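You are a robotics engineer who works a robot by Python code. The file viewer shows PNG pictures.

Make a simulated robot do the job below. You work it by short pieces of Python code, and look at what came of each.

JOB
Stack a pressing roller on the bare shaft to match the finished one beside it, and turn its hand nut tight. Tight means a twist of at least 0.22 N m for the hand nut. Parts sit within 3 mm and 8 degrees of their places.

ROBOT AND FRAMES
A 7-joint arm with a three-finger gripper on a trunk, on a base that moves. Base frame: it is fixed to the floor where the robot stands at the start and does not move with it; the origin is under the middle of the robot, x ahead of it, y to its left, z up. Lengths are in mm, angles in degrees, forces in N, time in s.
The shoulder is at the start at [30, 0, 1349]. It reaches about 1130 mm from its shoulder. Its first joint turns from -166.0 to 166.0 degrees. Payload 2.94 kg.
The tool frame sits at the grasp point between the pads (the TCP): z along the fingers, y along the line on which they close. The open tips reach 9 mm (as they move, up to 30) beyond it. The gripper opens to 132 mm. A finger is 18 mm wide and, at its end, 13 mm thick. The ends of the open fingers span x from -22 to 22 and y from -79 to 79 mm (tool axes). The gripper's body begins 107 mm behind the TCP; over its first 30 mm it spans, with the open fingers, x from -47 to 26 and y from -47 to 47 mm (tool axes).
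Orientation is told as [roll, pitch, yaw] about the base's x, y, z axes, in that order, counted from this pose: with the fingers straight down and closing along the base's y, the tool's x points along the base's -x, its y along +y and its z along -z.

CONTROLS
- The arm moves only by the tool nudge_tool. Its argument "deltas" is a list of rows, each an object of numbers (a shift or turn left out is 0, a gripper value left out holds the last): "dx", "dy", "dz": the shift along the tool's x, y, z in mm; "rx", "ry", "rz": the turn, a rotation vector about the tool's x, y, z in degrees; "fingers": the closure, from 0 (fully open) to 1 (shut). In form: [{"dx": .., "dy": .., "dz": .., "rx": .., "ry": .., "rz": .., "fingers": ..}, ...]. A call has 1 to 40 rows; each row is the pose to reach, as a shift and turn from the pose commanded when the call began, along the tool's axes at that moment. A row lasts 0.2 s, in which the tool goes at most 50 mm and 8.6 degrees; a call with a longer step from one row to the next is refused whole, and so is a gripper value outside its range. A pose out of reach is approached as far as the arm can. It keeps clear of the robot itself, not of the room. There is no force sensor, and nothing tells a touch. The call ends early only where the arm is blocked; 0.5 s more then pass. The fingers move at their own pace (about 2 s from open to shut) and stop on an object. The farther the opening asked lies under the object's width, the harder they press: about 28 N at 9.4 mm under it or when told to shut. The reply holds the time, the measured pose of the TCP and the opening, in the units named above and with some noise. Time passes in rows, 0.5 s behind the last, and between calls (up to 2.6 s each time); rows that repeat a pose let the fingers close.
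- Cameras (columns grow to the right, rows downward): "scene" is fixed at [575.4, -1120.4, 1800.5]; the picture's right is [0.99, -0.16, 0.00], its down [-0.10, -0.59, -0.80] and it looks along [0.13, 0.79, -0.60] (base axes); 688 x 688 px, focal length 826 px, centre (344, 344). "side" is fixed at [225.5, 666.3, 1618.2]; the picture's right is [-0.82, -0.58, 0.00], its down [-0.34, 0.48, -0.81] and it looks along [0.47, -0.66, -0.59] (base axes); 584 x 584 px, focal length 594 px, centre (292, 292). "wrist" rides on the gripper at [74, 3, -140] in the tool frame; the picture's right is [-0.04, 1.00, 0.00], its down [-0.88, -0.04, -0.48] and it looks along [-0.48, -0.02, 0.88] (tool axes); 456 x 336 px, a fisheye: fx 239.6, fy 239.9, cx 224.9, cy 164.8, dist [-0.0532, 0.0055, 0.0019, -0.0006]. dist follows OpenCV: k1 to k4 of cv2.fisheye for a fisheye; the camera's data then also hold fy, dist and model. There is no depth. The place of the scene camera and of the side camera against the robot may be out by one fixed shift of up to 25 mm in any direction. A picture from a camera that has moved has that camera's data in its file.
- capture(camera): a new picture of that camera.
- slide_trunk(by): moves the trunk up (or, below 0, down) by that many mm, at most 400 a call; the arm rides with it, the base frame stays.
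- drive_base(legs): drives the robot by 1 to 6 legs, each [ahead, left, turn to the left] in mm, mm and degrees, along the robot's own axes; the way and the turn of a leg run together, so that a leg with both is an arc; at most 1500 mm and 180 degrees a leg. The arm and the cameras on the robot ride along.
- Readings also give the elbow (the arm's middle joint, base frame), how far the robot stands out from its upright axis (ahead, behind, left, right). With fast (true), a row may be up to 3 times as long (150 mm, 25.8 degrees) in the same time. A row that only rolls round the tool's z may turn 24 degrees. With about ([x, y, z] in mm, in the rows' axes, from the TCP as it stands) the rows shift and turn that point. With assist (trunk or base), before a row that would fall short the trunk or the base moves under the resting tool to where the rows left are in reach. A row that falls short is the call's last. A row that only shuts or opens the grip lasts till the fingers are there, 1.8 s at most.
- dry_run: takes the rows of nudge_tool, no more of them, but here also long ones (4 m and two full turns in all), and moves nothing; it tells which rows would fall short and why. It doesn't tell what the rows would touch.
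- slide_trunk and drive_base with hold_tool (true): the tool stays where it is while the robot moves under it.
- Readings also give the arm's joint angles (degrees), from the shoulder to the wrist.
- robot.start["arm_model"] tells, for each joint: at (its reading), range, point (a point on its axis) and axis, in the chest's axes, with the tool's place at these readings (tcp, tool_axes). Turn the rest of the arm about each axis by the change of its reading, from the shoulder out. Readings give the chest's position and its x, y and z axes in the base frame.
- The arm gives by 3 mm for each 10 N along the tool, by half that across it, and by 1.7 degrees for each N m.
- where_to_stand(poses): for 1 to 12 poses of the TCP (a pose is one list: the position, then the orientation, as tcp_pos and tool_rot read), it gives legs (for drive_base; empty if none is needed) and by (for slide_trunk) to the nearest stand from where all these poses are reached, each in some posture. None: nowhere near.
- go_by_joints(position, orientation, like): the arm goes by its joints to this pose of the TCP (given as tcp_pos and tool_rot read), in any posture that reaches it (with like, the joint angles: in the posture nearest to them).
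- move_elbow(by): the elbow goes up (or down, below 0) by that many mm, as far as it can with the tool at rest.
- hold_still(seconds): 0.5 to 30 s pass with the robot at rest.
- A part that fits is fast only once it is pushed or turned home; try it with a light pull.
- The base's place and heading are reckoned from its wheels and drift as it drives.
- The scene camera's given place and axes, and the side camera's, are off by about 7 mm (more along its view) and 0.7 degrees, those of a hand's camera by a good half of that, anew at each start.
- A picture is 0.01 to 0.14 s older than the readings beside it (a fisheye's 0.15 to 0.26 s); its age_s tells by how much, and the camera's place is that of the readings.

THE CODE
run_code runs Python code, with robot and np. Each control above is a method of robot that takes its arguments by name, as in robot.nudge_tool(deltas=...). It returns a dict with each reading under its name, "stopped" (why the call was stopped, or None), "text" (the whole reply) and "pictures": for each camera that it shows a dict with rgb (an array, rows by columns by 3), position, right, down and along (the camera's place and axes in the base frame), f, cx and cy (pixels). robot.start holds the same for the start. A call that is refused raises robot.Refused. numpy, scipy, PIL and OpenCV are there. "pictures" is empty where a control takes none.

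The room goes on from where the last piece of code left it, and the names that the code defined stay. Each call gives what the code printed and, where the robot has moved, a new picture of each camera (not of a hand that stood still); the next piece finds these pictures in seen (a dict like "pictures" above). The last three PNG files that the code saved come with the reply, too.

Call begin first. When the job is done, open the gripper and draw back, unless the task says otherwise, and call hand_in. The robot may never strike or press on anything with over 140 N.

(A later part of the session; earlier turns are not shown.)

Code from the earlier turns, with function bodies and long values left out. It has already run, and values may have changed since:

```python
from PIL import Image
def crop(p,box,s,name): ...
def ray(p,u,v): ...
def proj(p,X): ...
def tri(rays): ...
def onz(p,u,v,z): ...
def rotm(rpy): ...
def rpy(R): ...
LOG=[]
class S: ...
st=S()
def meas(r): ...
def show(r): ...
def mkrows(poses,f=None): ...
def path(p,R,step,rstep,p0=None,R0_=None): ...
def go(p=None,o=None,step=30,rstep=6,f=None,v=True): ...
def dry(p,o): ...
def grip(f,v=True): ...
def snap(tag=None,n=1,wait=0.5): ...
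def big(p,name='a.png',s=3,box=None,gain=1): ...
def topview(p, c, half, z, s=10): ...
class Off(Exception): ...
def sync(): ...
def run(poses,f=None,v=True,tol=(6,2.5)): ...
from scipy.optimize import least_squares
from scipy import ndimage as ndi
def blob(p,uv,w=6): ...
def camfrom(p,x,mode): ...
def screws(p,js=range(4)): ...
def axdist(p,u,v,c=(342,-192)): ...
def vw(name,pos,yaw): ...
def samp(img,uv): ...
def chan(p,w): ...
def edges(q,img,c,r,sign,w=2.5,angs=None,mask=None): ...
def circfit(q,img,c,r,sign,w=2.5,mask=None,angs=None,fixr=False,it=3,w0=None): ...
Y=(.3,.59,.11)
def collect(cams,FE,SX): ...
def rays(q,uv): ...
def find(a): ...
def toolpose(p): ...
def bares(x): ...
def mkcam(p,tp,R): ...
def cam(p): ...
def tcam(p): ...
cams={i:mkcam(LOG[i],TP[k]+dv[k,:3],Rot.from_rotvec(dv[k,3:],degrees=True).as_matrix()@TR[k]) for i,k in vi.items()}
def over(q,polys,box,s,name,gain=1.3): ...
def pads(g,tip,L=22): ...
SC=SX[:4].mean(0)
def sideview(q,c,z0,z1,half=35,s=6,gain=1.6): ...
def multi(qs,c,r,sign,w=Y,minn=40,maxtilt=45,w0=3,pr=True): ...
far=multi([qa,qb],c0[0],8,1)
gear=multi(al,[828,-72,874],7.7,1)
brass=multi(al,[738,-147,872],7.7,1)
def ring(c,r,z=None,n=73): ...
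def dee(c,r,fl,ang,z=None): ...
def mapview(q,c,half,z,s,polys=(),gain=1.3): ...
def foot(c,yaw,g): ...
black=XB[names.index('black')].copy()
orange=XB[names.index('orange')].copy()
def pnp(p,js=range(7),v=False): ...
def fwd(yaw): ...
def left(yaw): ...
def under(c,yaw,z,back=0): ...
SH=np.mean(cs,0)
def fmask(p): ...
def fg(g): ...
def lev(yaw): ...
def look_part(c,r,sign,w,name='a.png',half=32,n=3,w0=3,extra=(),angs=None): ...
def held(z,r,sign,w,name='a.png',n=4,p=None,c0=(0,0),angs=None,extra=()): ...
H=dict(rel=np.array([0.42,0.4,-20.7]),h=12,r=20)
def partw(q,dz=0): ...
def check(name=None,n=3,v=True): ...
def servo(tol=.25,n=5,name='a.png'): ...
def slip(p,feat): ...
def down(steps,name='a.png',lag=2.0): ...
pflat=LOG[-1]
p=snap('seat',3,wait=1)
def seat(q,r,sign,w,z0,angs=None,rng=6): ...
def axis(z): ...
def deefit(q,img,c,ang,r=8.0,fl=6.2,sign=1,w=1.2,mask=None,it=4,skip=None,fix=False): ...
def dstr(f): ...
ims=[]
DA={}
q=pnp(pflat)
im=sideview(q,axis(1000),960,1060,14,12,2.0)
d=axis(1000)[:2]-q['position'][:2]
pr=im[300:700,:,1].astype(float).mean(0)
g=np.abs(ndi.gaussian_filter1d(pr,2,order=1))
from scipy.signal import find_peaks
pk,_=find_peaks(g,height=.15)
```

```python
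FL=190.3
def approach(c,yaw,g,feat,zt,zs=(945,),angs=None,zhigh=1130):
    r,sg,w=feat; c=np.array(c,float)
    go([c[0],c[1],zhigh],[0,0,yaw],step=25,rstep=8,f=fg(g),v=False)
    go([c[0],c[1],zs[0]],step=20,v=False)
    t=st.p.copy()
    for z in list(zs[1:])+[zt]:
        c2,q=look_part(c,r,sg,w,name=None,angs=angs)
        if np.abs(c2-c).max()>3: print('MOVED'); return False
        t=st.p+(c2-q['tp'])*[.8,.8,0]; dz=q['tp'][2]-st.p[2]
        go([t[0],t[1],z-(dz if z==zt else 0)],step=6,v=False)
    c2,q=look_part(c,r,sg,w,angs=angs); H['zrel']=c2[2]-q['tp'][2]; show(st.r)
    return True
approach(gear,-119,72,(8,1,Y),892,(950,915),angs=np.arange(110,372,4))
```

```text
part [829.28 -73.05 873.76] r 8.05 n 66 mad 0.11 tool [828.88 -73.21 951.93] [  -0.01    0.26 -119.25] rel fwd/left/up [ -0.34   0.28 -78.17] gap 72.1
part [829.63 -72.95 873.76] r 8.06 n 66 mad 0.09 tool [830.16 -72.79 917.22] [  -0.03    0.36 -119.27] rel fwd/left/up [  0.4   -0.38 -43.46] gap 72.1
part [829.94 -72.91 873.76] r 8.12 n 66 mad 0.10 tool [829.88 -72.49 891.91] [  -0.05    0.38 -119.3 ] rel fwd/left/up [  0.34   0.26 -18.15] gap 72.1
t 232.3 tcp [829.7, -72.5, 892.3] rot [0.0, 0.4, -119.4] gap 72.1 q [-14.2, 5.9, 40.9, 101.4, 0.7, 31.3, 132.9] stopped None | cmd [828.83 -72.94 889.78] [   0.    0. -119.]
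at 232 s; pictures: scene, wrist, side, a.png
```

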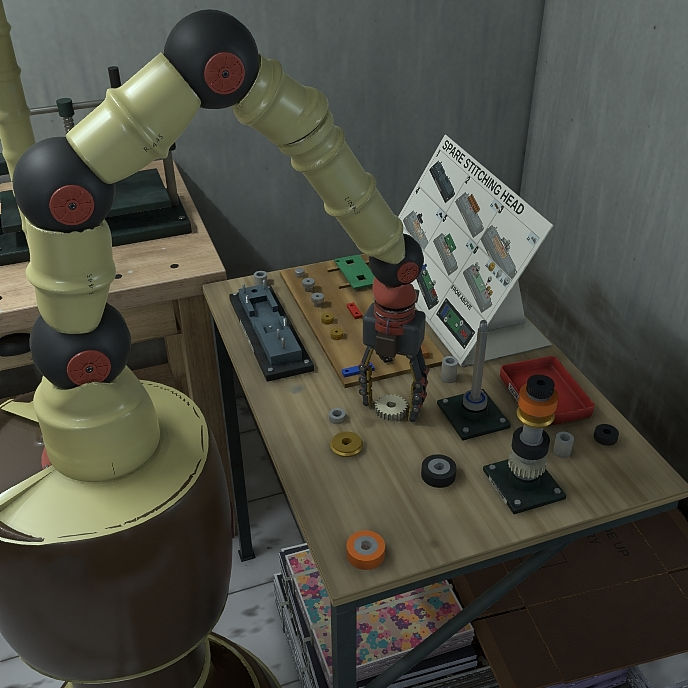

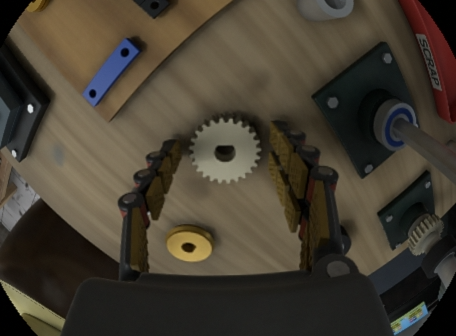

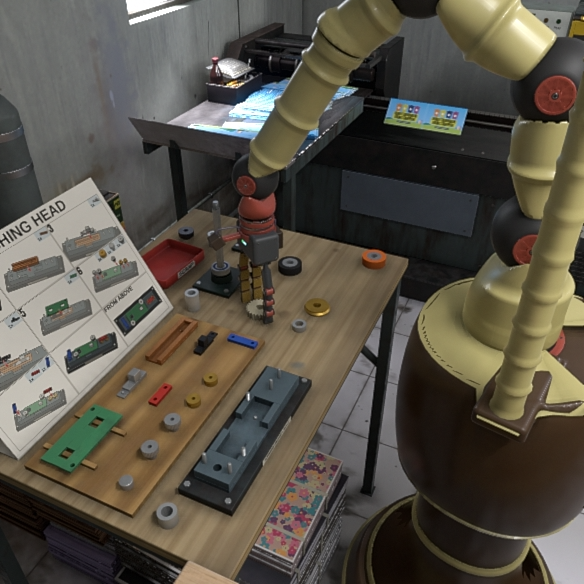

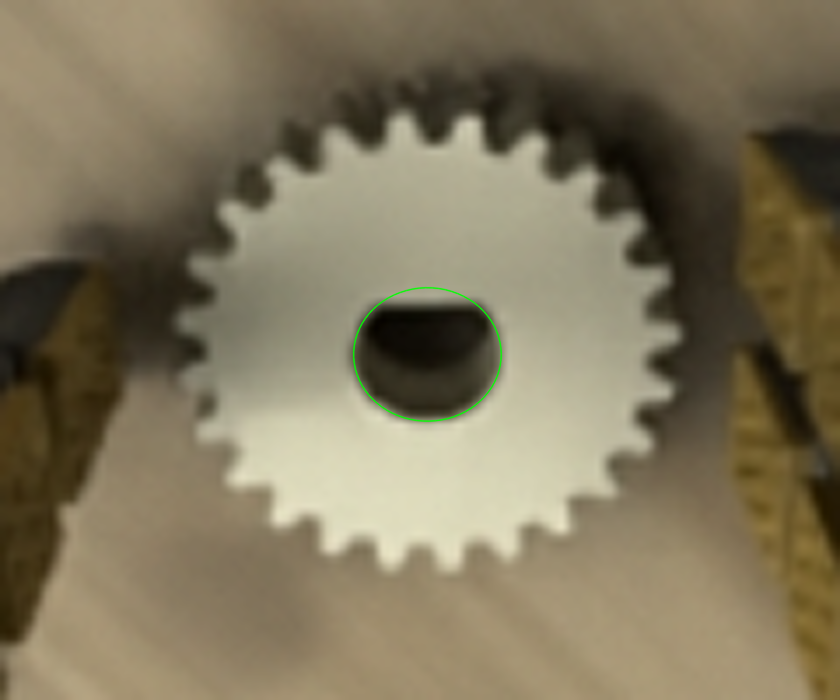

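```python
def heldD(z,name='a.png',p=None,n=4,ang=180):
    p=p or snap('held',n); q=tcam(p); f=deefit(q,chan(p,Y),[.4,.4,z],ang,mask=fmask(p)); print('heldD',dstr(f),'gap',p['gap'])
    if name: over(q,[dee(f['c'],f['r'],f['fl'],f['ang'])],(170,105,286,200),8,name,1.3)
    return f
heldD(H['zrel'],None,LOG[-1])
grip(fg(44)); f=heldD(H['zrel'],None)
go(st.p+[0,0,30],step=8); f=heldD(H['zrel'])
```

```text
heldD c [  0.48   0.27 -18.15] r 8.13 fl 6.14 ang 178.5 mad 0.07 n 65 gap 72.1
t 233.7 tcp [830.5, -71.8, 892.6] rot [-0.2, 0.3, -119.2] gap 54.9 q [-14.3, 5.9, 40.9, 101.4, 0.6, 31.5, 133.0] stopped None | cmd [828.83 -72.94 889.78] [   0.    0. -119.]
heldD c [  0.55   0.52 -18.15] r 8.02 fl 6.22 ang 178.5 mad 0.04 n 66 gap 54.9
t 235.6 tcp [829.3, -72.8, 921.4] rot [-0.2, 0.3, -119.2] gap 54.9 q [-14.2, 3.6, 39.2, 102.2, 0.5, 34.7, 132.9] stopped None | cmd [828.83 -72.94 919.78] [   0.    0. -119.]
heldD c [  0.39   0.59 -18.15] r 8.13 fl 6.22 ang 177.2 mad 0.09 n 60 gap 54.9
at 236 s; pictures: scene, wrist, side, a.png
```

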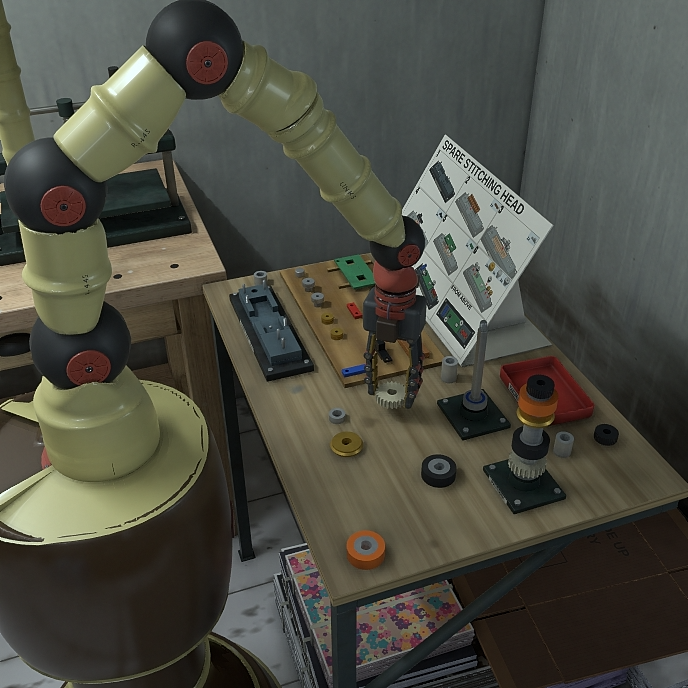

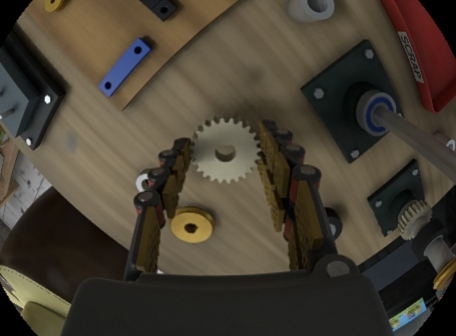

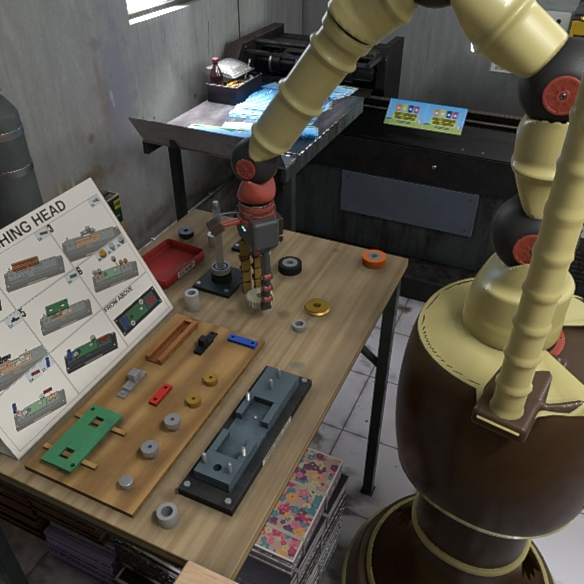

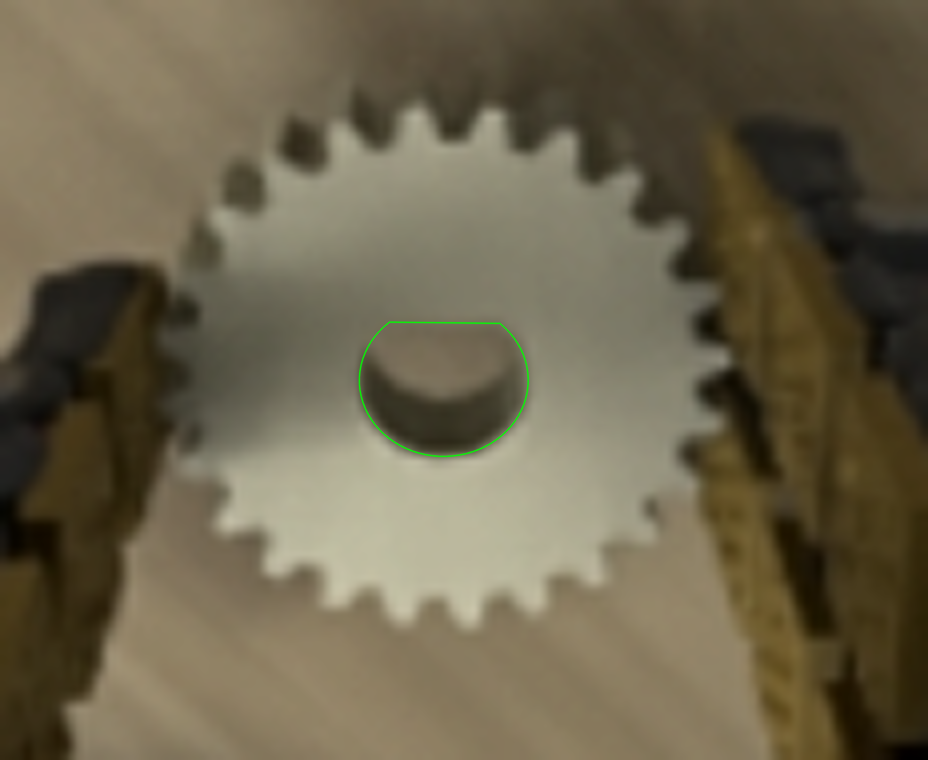

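```python
def teeth(q,c,rr=26.3):
    a=np.radians(np.arange(0,360,.5)); X=np.stack([c[0]+rr*np.cos(a),c[1]+rr*np.sin(a),np.full(len(a),c[2])],1); v=samp(chan(q,(0,.3,.7)),proj(q,X))
    v=v-ndi.uniform_filter1d(v,30,mode='wrap'); z=(v*np.exp(24j*a)).sum(); return (np.degrees(np.angle(z))/24)%15
print('table',teeth(cams[36],np.array([829.19,-72.88,873.76])))
for p in LOG[-3:]: print('hand',teeth(tcam(p),np.array([.5,.5,H['zrel']])))
H.update(rel=np.array([0.5,0.52,H['zrel']]),h=14,feat=(8.1,1,Y))
go(st.p*[1,1,0]+[0,0,1130],step=25,v=False); go([850,-100,1130],[0,0,11],rstep=8); f=heldD(H['zrel'],None); print(teeth(tcam(LOG[-1]),f['c']))
```

```text
table 4.448645711318646
hand 3.701578853564353
hand 3.407895158410998
hand 3.4265019723351724
t 242.2 tcp [849.1, -101.4, 1133.0] rot [0.0, 0.0, 10.7] gap 54.9 q [-10.6, -4.8, 25.7, 97.8, 0.1, 61.0, -0.1] stopped None | cmd [ 850. -100. 1130.] [ 0.  0. 11.]
heldD c [  0.55   0.52 -18.15] r 8.13 fl 6.23 ang 178.3 mad 0.06 n 66 gap 54.9
3.2813016725099136
at 243 s; pictures: scene, wrist, side
```

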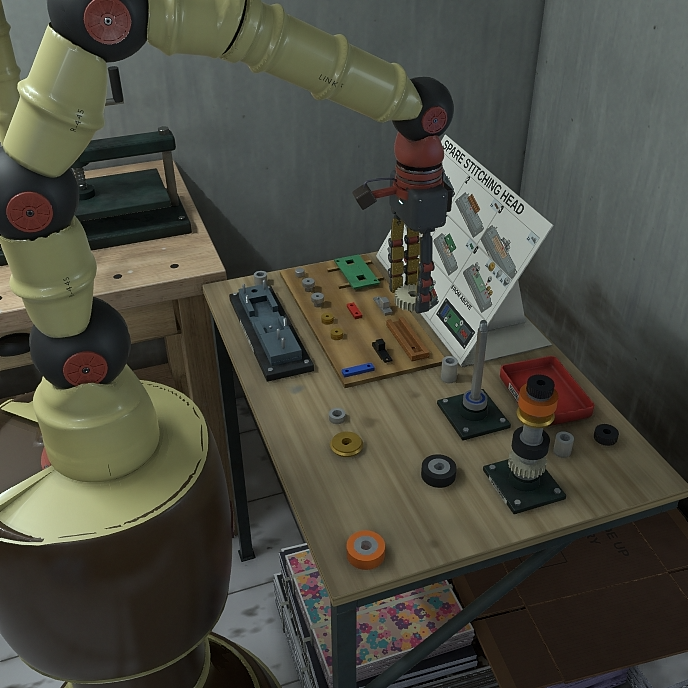

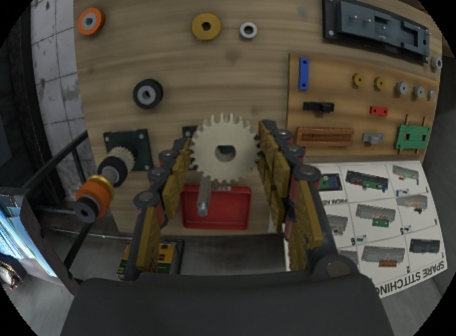

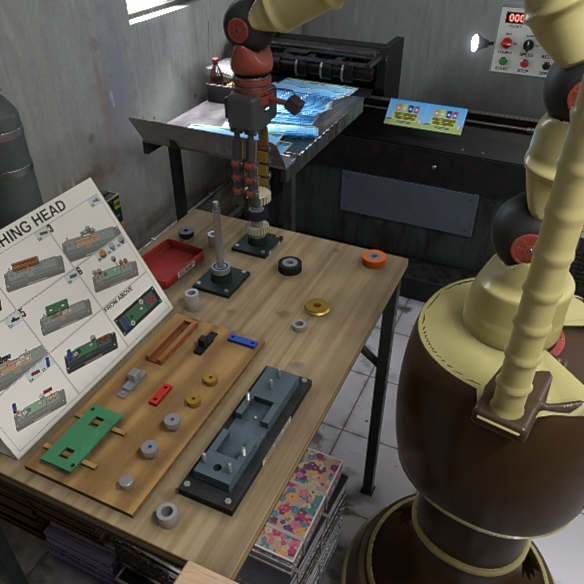

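```python
def servo(tol=.25,n=5,name='a.png',bias=(0,0)):
    for i in range(n):
        e,q=check(name); e=e[:2]-np.array(bias)[:2]
        if np.hypot(*e)<tol or i==n-1: return e,q
        go(st.p-np.r_[e,0]*.7,v=False)
def hover(yaw,bias=(0,0,0)):
    t=SH*[1,1,0]-lev(yaw)@(H['rel']*[1,1,0])+np.array(bias)
    zb=-(H['rel'][2]-H['h'])
    go(t+[0,0,max(1130,1080+zb)],[0,0,yaw],step=20,v=False); go(t+[0,0,1060+zb],step=8,v=False)
    return servo(.35,4,bias=bias)
B=fwd(FL)*.6
hover(11.2,B)
down([4,4,4,3])
```

```text
bottom at [ 962.08 -111.54 1061.97] err [-1.23 -0.96] nscr 6 tool [ 961.66 -112.12 1094.12] [-0.07 -0.06 11.04] cmd [ 962.33 -111.3  1092.15] gap 54.9
bottom at [ 962.29 -111.26 1061.84] err [-1.03 -0.68] nscr 6 tool [ 961.86 -111.83 1093.99] [-0.09 -0.06 11.05] cmd [ 962.78 -110.7  1092.15] gap 54.9
bottom at [ 962.69 -109.9  1062.66] err [-0.63  0.69] nscr 7 tool [ 962.28 -110.48 1094.81] [-0.05 -0.02 11.09] cmd [ 963.09 -110.3  1092.15] gap 54.9
bottom at [ 963.61 -110.83 1061.5 ] err [ 0.29 -0.24] nscr 7 tool [ 963.19 -111.39 1093.65] [-0.08 -0.03 11.03] cmd [ 963.11 -110.86 1092.15] gap 54.9
bottom z 1057.9 err [0.57 0.65] lag 0.5 slip [0.05 0.01] r 8.02 rot [-0.11 -0.02 11.08] gap 54.9 n 7
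bottom z 1053.7 err [-0.22 -0.04] lag 0.2 slip [ 0.05 -0.01] r 8.03 rot [-0.11 -0.02 11.02] gap 54.9 n 6
bottom z 1049.8 err [0.08 0.18] lag 0.4 slip [ 0.07 -0.02] r 8.00 rot [-0.05  0.04 11.05] gap 54.9 n 7
bottom z 1046.8 err [0.28 0.58] lag 0.4 slip [-0.03 -0.01] r 8.04 rot [-0.12  0.04 11.06] gap 54.9 n 7
at 257 s; pictures: scene, wrist, side, a.png
```

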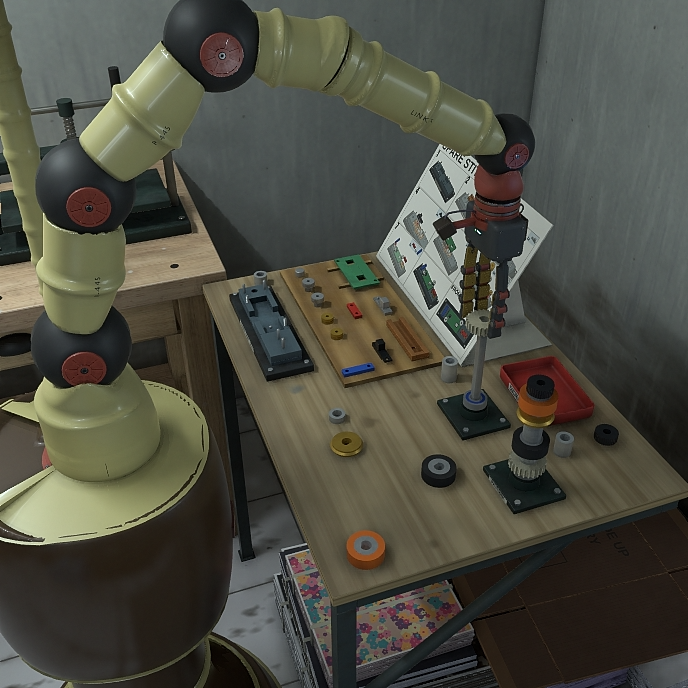

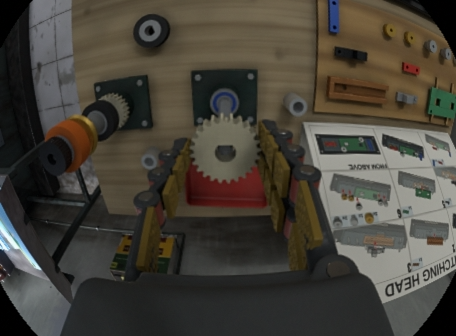

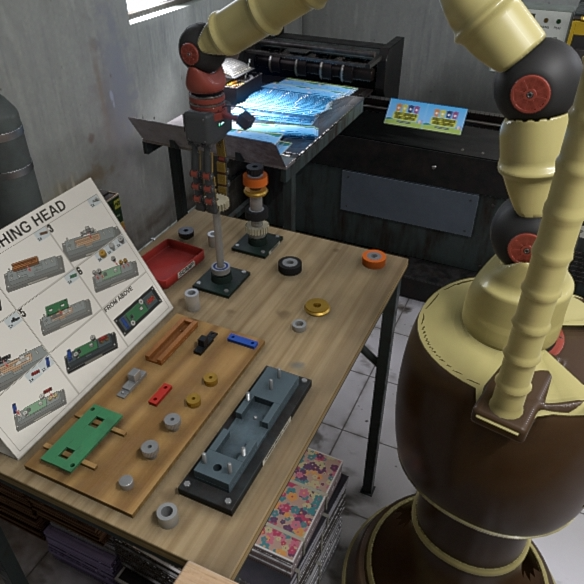

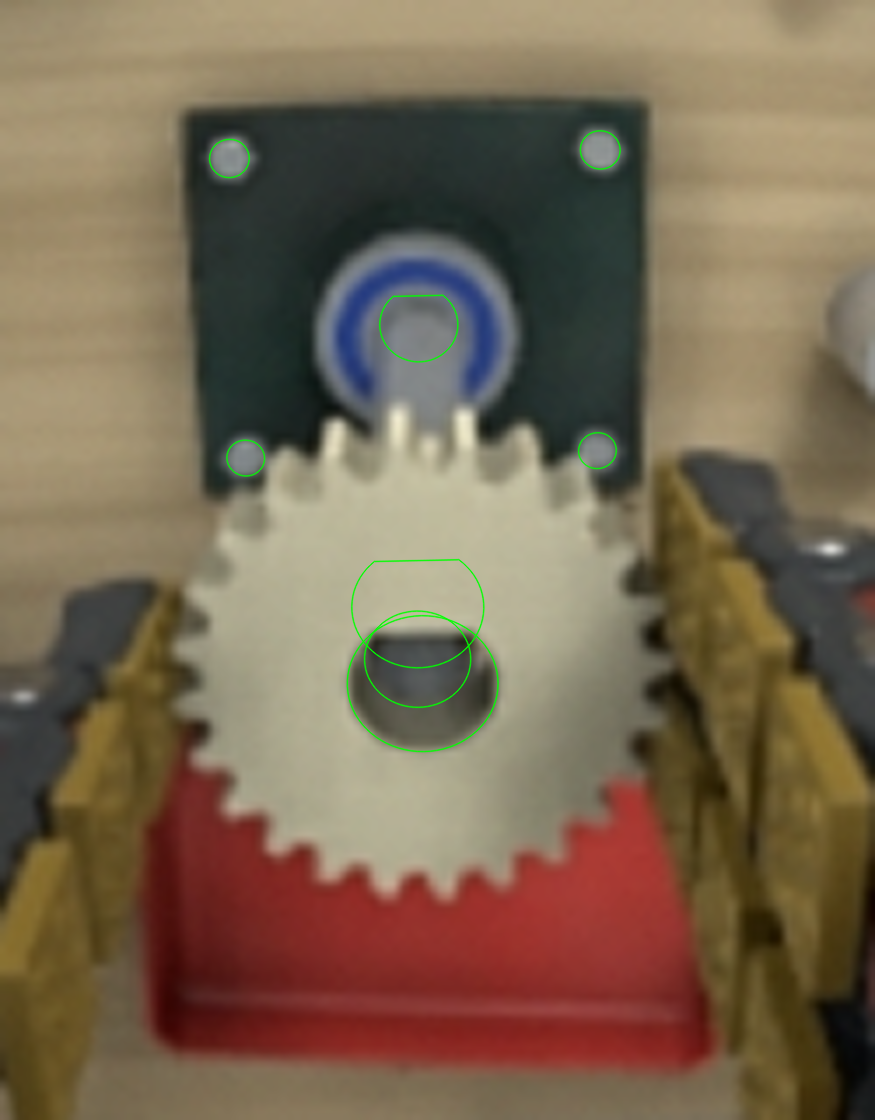

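```python
go([962.85,-111.15,st.p[2]],v=False)
ok=down([2.5,2.5,2.5,2.5,3,4])
```

```text
bottom z 1044.9 err [ 0.09 -0.03] lag 0.3 slip [ 0.01 -0.  ] r 8.03 rot [-0.07 -0.03 10.98] gap 54.9 n 6
bottom z 1042.4 err [ 0.25 -0.32] lag 0.4 slip [-0.16  0.04] r 8.13 rot [-0.06  0.04 11.  ] gap 54.9 n 6
bottom z 1040.4 err [-0.21 -0.  ] lag 0.9 slip [-0.19  0.05] r 8.13 rot [-0.04 -0.01 11.08] gap 54.9 n 6
bottom z 1037.2 err [-0.06  0.43] lag 0.1 slip [-0.06  0.  ] r 8.16 rot [-0.09  0.13 11.1 ] gap 54.9 n 5
bottom z 1033.8 err [-0.07 -0.26] lag -0.2 slip [0.17 0.07] r 8.23 rot [-0.12  0.06 11.03] gap 54.9 n 5
bottom z 1029.9 err [-0.52 -0.55] lag -0.1 slip [0.23 0.07] r 8.22 rot [-0.01  0.02 11.12] gap 54.9 n 5
at 266 s; pictures: scene, wrist, side, a.png
```

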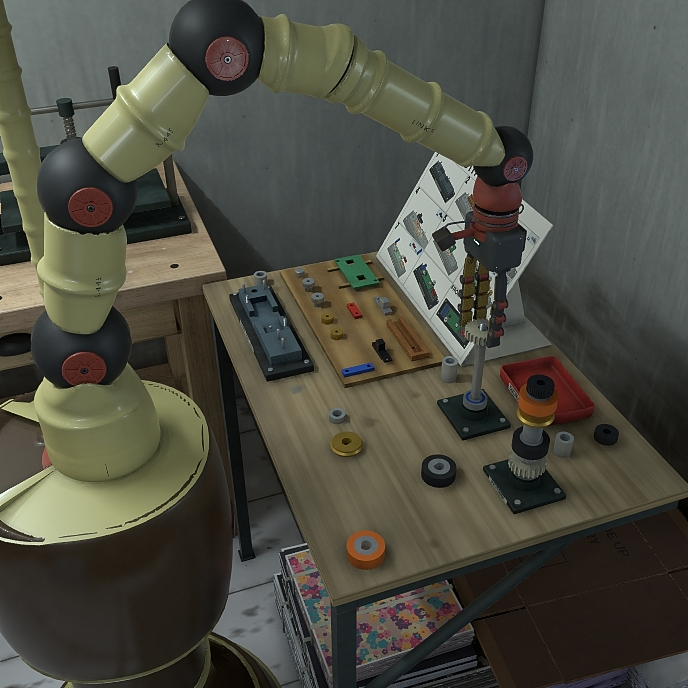

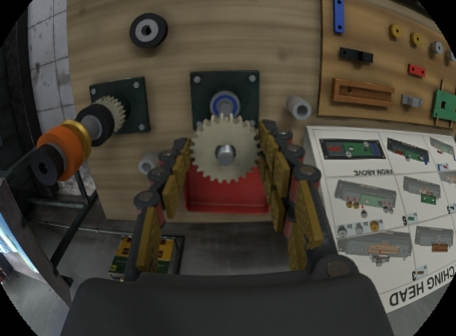

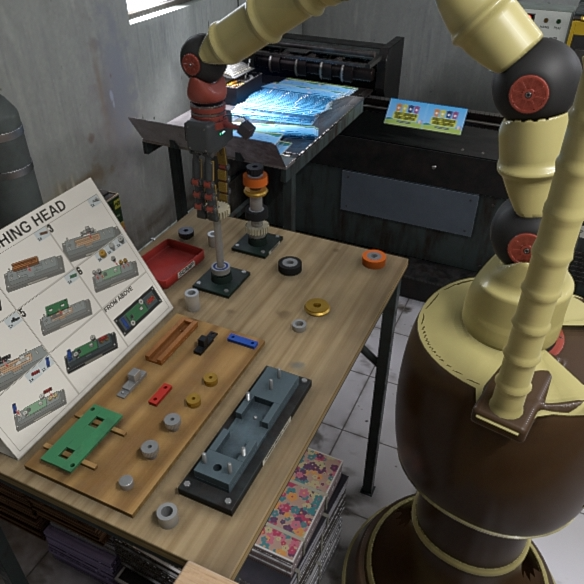

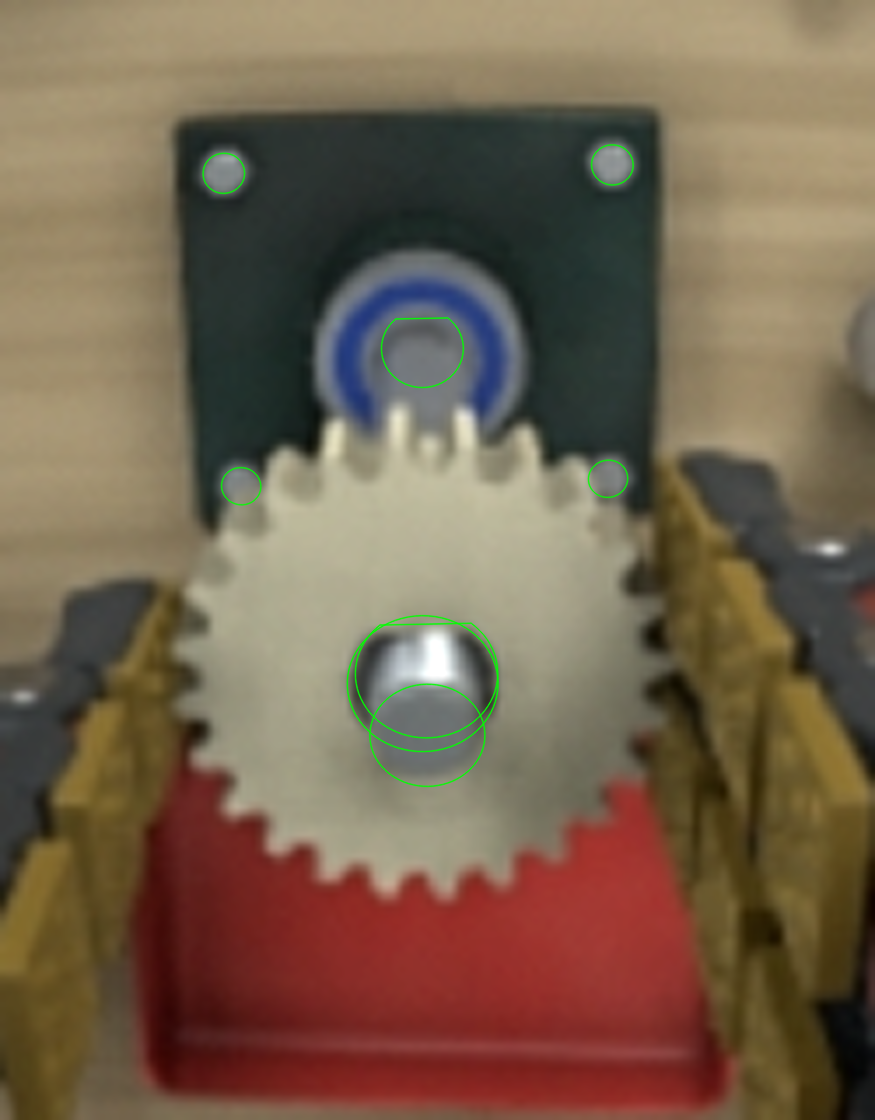

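```python
def slide(zc,maxstep=15,lag=2.5):
    e,q=check(v=False,n=1); off=q['tp'][2]-st.p[2]
    while st.p[2]>zc+.01:
        d=min(maxstep,st.p[2]-zc); go(st.p+[0,0,-d],step=3,v=False); e,q=check(None,v=False,n=1); l=q['tp'][2]-st.p[2]-off
        print('bottom z %.1f'%partw(q,-H['h'])[2],'err',e[:2],'lag %.1f'%l,'gap',LOG[-1]['gap'])
        if l>lag: print('HELD UP'); return False
    return True
def release(g,rings,name='a.png'):
    grip(fg(g),v=False); p=snap('seat',3,wait=1); q=pnp(p)
    over(q,[ring(axis(z),r) for r,z in rings],(165,85,290,215),7,name,1.5); return q
if slide(956.5):
    q=release(72,[(28,916.5),(28,902.5)])
    go(st.p*[1,1,0]+[0,0,1130],step=15)
```

```text
bottom z 1015.0 err [-0.35 -0.59] lag 0.1 gap 54.9
bottom z 1000.8 err [-0.08 -0.21] lag 0.8 gap 54.9
bottom z 985.4 err [-0.39 -0.58] lag 0.5 gap 54.9
bottom z 970.3 err [-0.39 -0.1 ] lag 0.4 gap 54.9
bottom z 954.8 err [-0.27  0.05] lag -0.1 gap 54.9
bottom z 940.1 err [-0.26  0.13] lag 0.2 gap 54.9
bottom z 926.8 err [-0.24 -0.07] lag 0.5 gap 54.9
t 284.3 tcp [962.2, -111.7, 1132.5] rot [0.2, -0.1, 11.2] gap 71.7 q [-7.4, 10.4, 22.0, 81.6, 0.3, 65.7, -3.9] stopped None | cmd [ 962.85 -111.15 1130.  ] [ 0.   0.  11.2]
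at 284 s; pictures: scene, wrist, side, a.png
```

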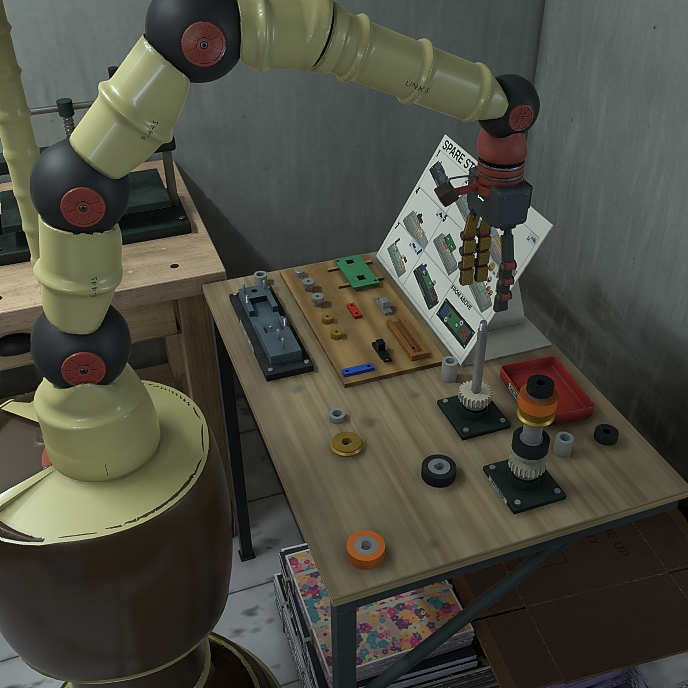

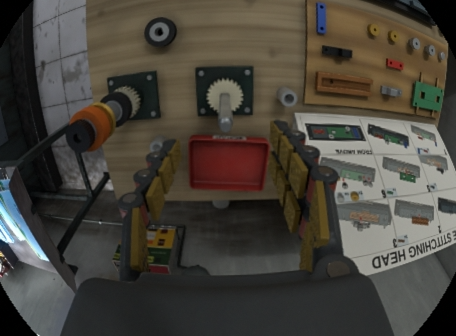

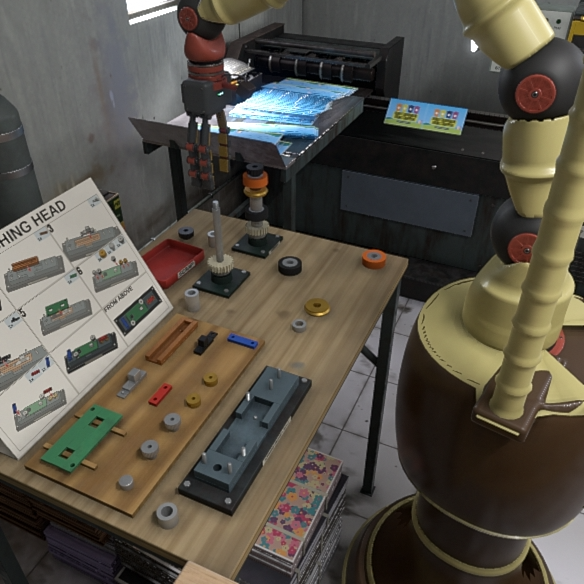

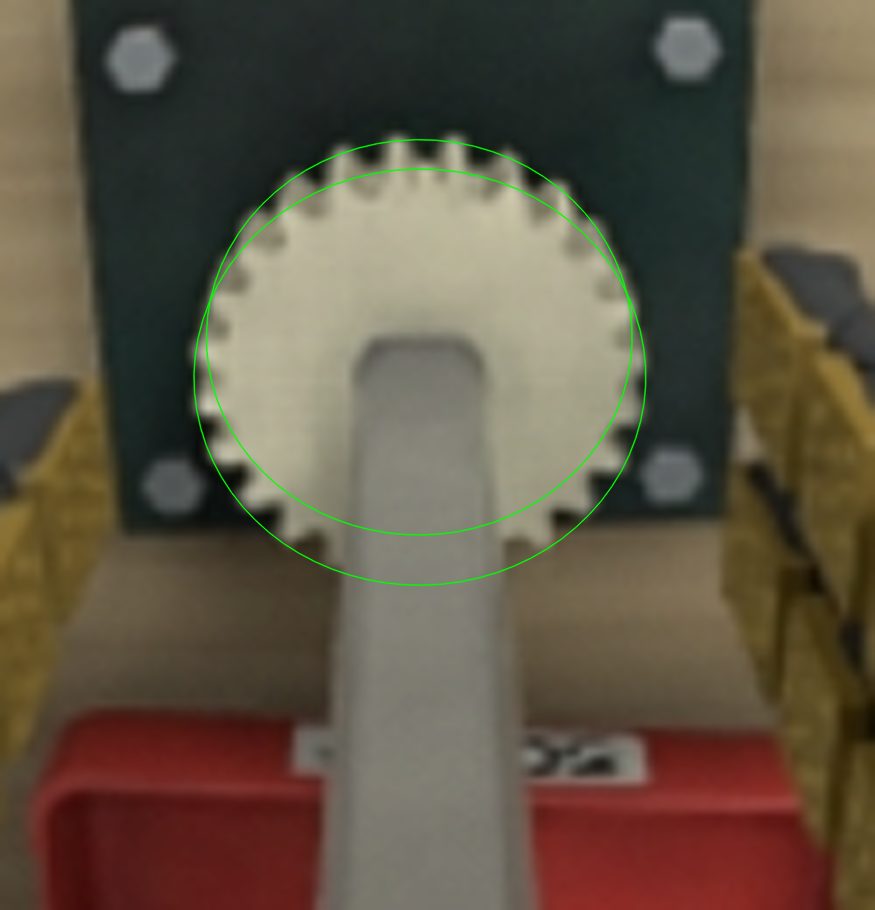

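```python
go([800,0,1130],[0,0,30],f=fg(44),v=False)
far[2]=881.0
approach(far,100,44,(8.1,1,Y),893,(960,922),zhigh=1060)
big(LOG[-1],'b.png')
```

```text
part [643.31 377.04 881.  ] r 8.14 n 59 mad 0.12 tool [644.79 377.9  963.1 ] [-0.22 -0.23 99.94] rel fwd/left/up [ -0.6    1.61 -82.1 ] gap 43.7
part [644.44 377.22 881.  ] r 8.10 n 72 mad 0.12 tool [644.76 377.28 924.82] [-0.22 -0.17 99.9 ] rel fwd/left/up [ -0.01   0.33 -43.82] gap 43.7
part [644.15 375.77 881.  ] r 8.20 n 72 mad 0.06 tool [644.13 376.03 893.21] [-0.25 -0.16 99.95] rel fwd/left/up [ -0.25   0.02 -12.21] gap 43.7
t 296.5 tcp [644.7, 375.9, 893.5] rot [-0.2, -0.2, 99.9] gap 43.7 q [-64.4, 25.4, 31.7, 79.2, -0.1, 43.1, -35.4] stopped None | cmd [642.88 376.13 890.18] [  0.   0. 100.]
at 296 s; pictures: scene, wrist, side, a.png, b.png
```

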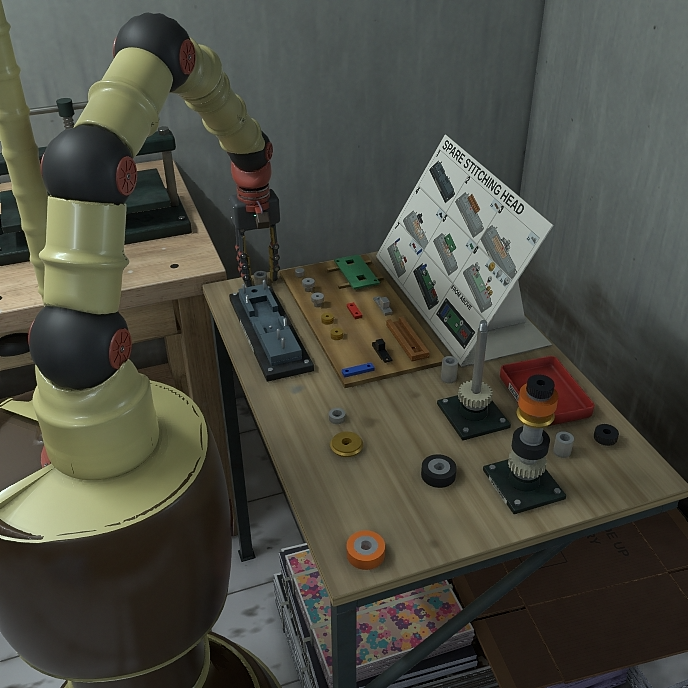

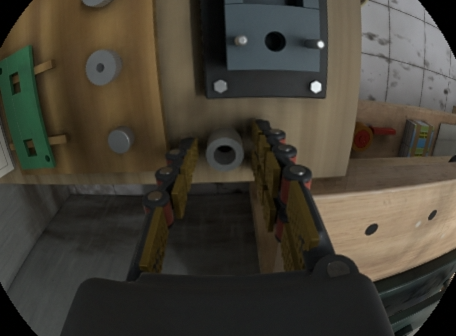

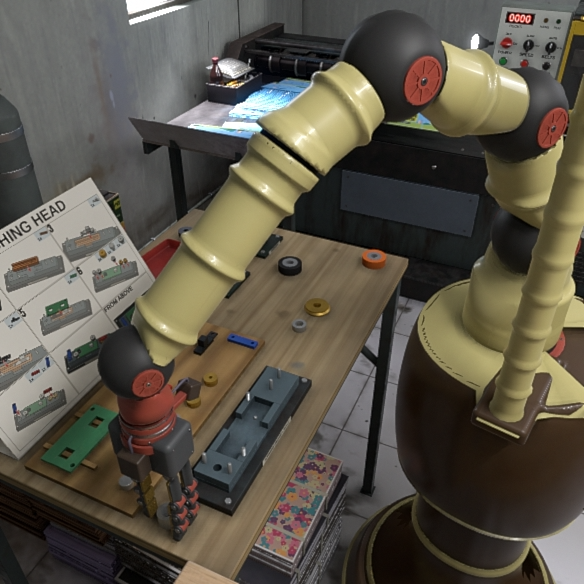

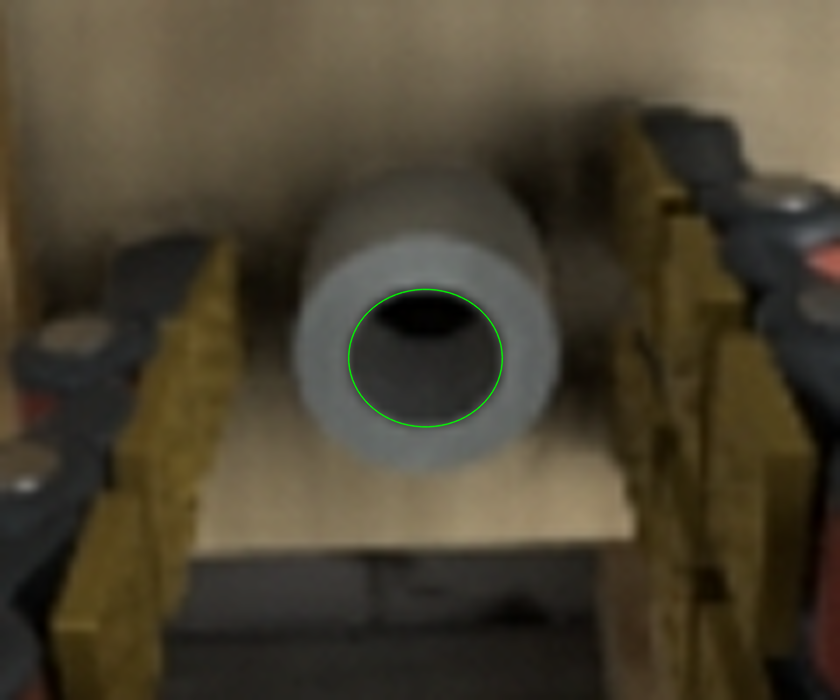

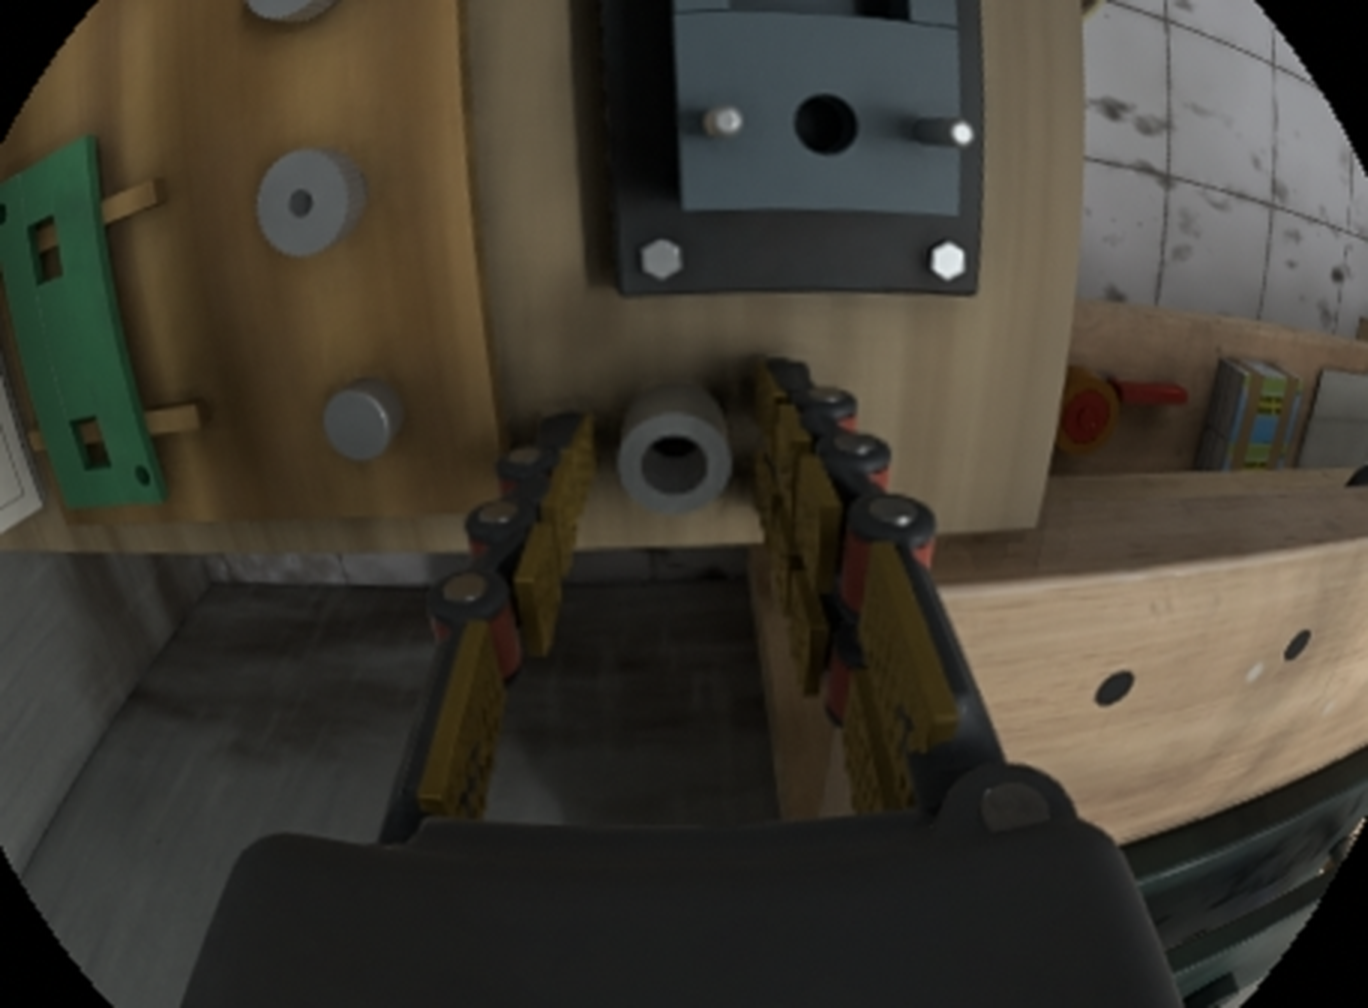

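```python
grip(fg(17)); f0=held(H['zrel'],8.2,1,Y,name=None)
go(st.p+[0,0,30],step=8); f=held(H['zrel'],8.2,1,Y,name='b.png')
assert 24<LOG[-1]['gap']<29
H.update(rel=f0['c'].copy(),h=21.5,feat=(8.2,1,Y))
go(st.p*[1,1,0]+[0,0,1060],step=20,v=False); go([780,0,1140],[0,0,10],step=25,rstep=8,v=False); f=held(H['zrel'],8.2,1,Y,name=None)
def hover(yaw,bias=(0,0,0),name='a.png'):
    t=SH*[1,1,0]-lev(yaw)@(H['rel']*[1,1,0])+np.array(bias)
    zb=-(H['rel'][2]-H['h'])
    go(t+[0,0,max(1130,1090+zb)],[0,0,yaw],step=20,v=False); go(t+[0,0,1060+zb],step=8,v=False)
    return check(name)
e,q=hover(10)
```

```text
t 298.0 tcp [644.9, 376.1, 893.1] rot [-0.1, -0.1, 99.9] gap 26.9 q [-64.4, 25.6, 31.7, 79.1, -0.1, 43.2, -35.5] stopped None | cmd [642.88 376.13 890.18] [  0.   0. 100.]
held [ -0.29   0.33 -12.21] r 8.23 n 72 mad 0.08 gap 26.9
t 299.7 tcp [643.3, 377.1, 922.1] rot [-0.1, -0.1, 99.9] gap 26.9 q [-64.4, 23.4, 30.6, 79.7, -0.1, 45.8, -35.5] stopped None | cmd [642.88 376.13 920.18] [  0.   0. 100.]
held [ -0.37   0.4  -12.21] r 8.24 n 60 mad 0.12 gap 26.9
held [ -0.35   0.23 -12.21] r 8.29 n 69 mad 0.12 gap 26.9
bottom at [ 962.99 -111.26 1061.58] err [-0.32 -0.68] nscr 7 tool [ 963.23 -111.59 1095.29] [ 0.06 -0.19  9.98] cmd [ 963.66 -110.85 1093.71] gap 26.9
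at 313 s; pictures: scene, wrist, side, b.png, a.png
```

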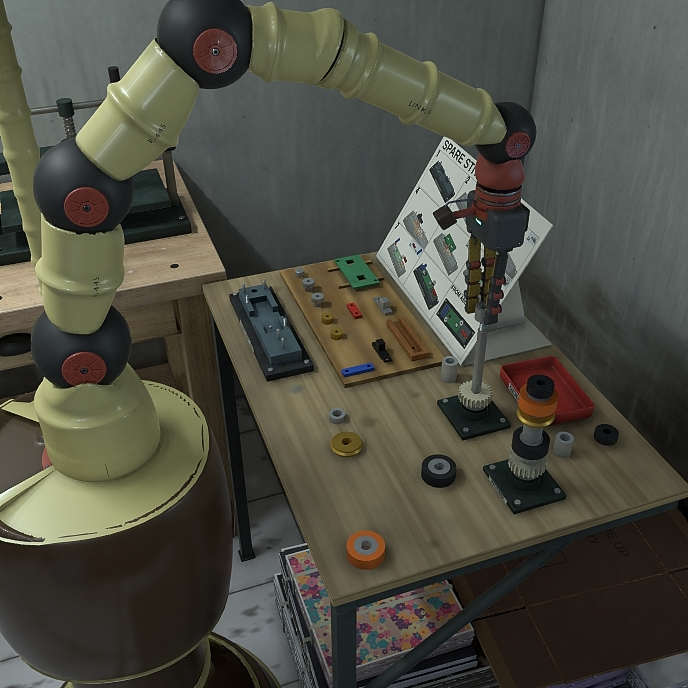

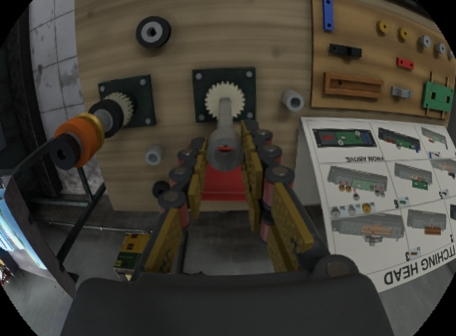

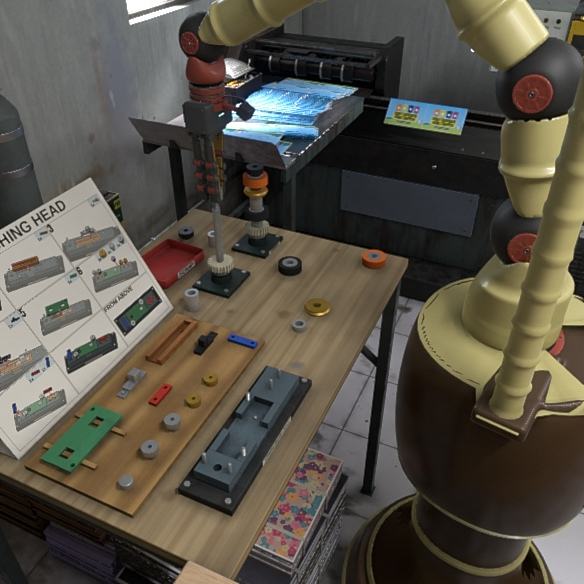

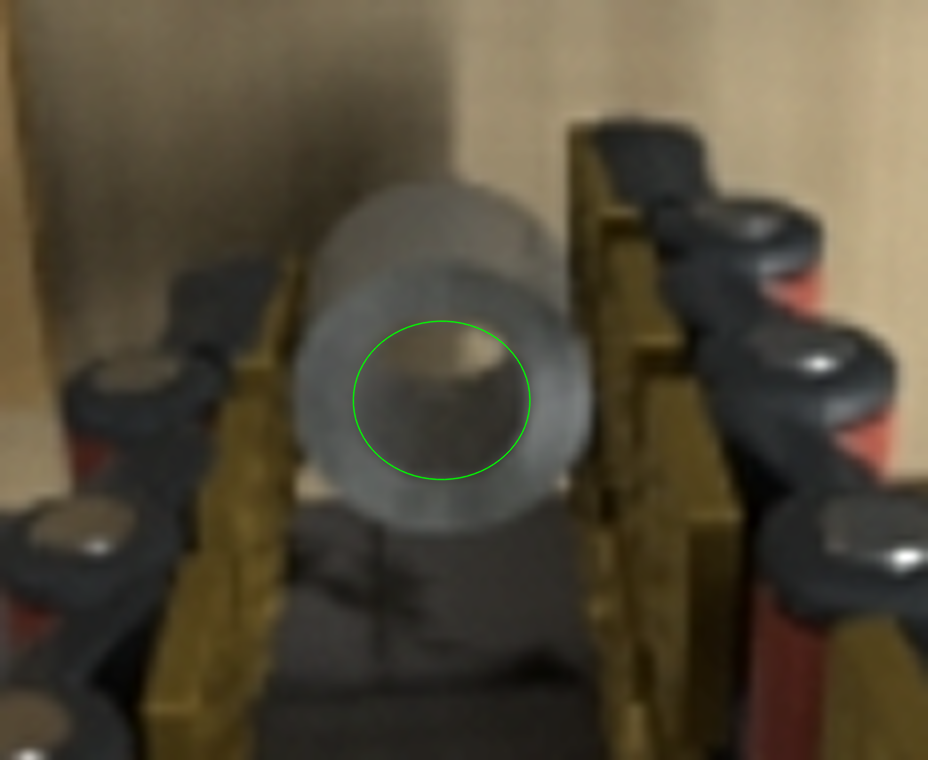

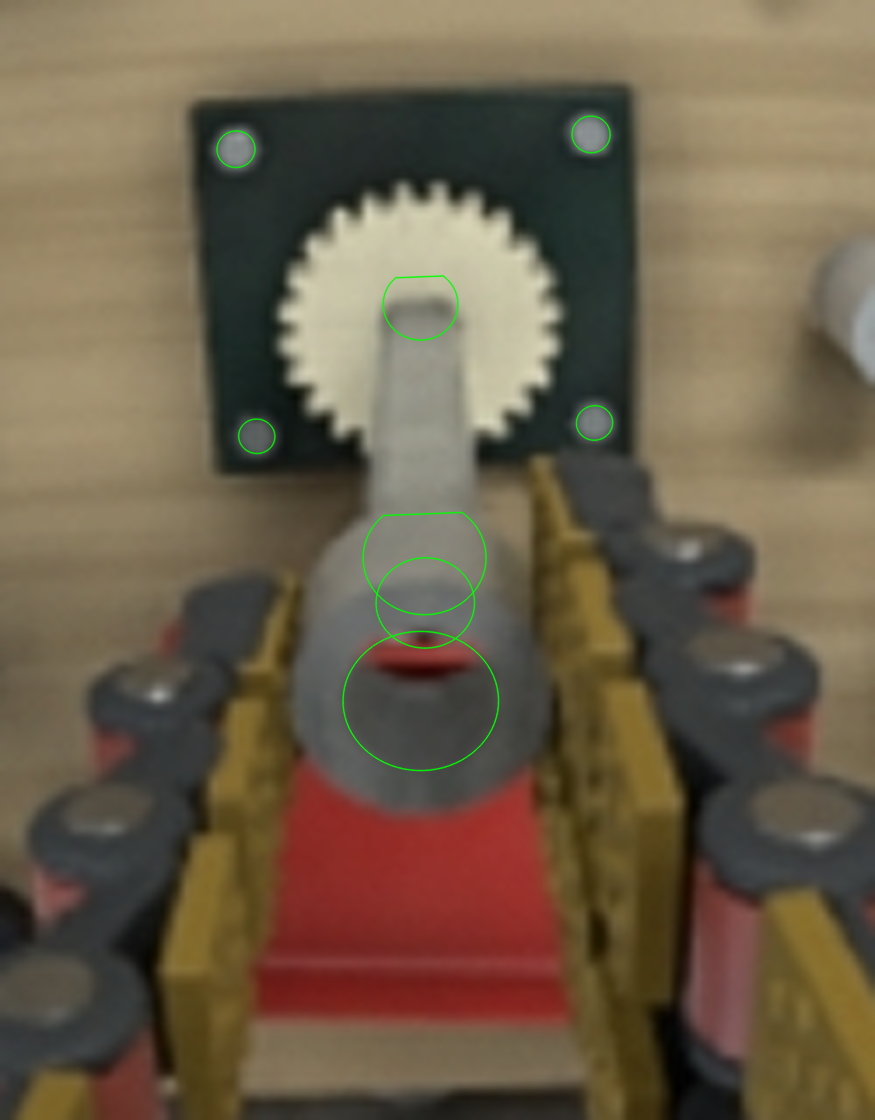

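```python
def down(steps,name='a.png',lag=2.2):
    e,q=check(v=False); off=min(max(q['tp'][2]-st.p[2],1.5),2.5)
    for d in steps:
        go(st.p+[0,0,-d],step=max(1.2,d/5),v=False); e,q=check(name,v=False,n=2); l=q['tp'][2]-st.p[2]-off
        try: s,r=slip(LOG[-1],H['feat'])
        except Exception: s,r=np.zeros(2),0
        print('bottom z %.1f'%partw(q,-H['h'])[2],'err',e[:2],'lag %.1f'%l,'slip',s,'r %.2f'%r,'rot',rpy(q['tR']),'gap',LOG[-1]['gap'],'n',q.get('nscr'))
        if l>lag: print('HELD UP'); return False
    return True
ok=down([5,5,5,3,2.5,2.5,3,4,5])
```

```text
bottom z 1056.9 err [-0.16 -0.45] lag 0.3 slip [ 0.05 -0.01] r 8.21 rot [ 0.05 -0.16 10.02] gap 26.9 n 6
bottom z 1052.2 err [0.14 0.04] lag 0.5 slip [ 0.01 -0.04] r 8.21 rot [ 0.03 -0.16 10.04] gap 26.9 n 6
bottom z 1047.1 err [ 0.07 -0.08] lag 0.5 slip [-0.02 -0.06] r 8.11 rot [ 0.06 -0.12 10.02] gap 26.9 n 6
bottom z 1044.2 err [ 0.17 -0.49] lag 0.5 slip [-0.24 -0.21] r 7.92 rot [ 0.08 -0.17  9.98] gap 26.9 n 6
bottom z 1041.3 err [-0.62  0.15] lag 0.1 slip [-0.12 -0.  ] r 8.07 rot [ 0.11 -0.19 10.07] gap 26.9 n 6
bottom z 1039.5 err [-0.42  0.14] lag 0.9 slip [-0.51 -0.18] r 7.84 rot [ 0.09 -0.12 10.04] gap 26.9 n 6
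bottom z 1036.8 err [ 0.18 -0.04] lag 1.1 slip [-0.47 -0.51] r 7.71 rot [ 0.1  -0.45 10.02] gap 26.9 n 6
bottom z 1032.5 err [0.11 0.01] lag 0.8 slip [-0.19 -0.06] r 8.34 rot [ 0.09 -0.27 10.04] gap 26.9 n 6
bottom z 1027.9 err [ 0.22 -0.23] lag 1.3 slip [0.41 0.59] r 9.05 rot [ 0.14 -0.35 10.01] gap 26.9 n 5
at 327 s; pictures: scene, wrist, side, a.png
```

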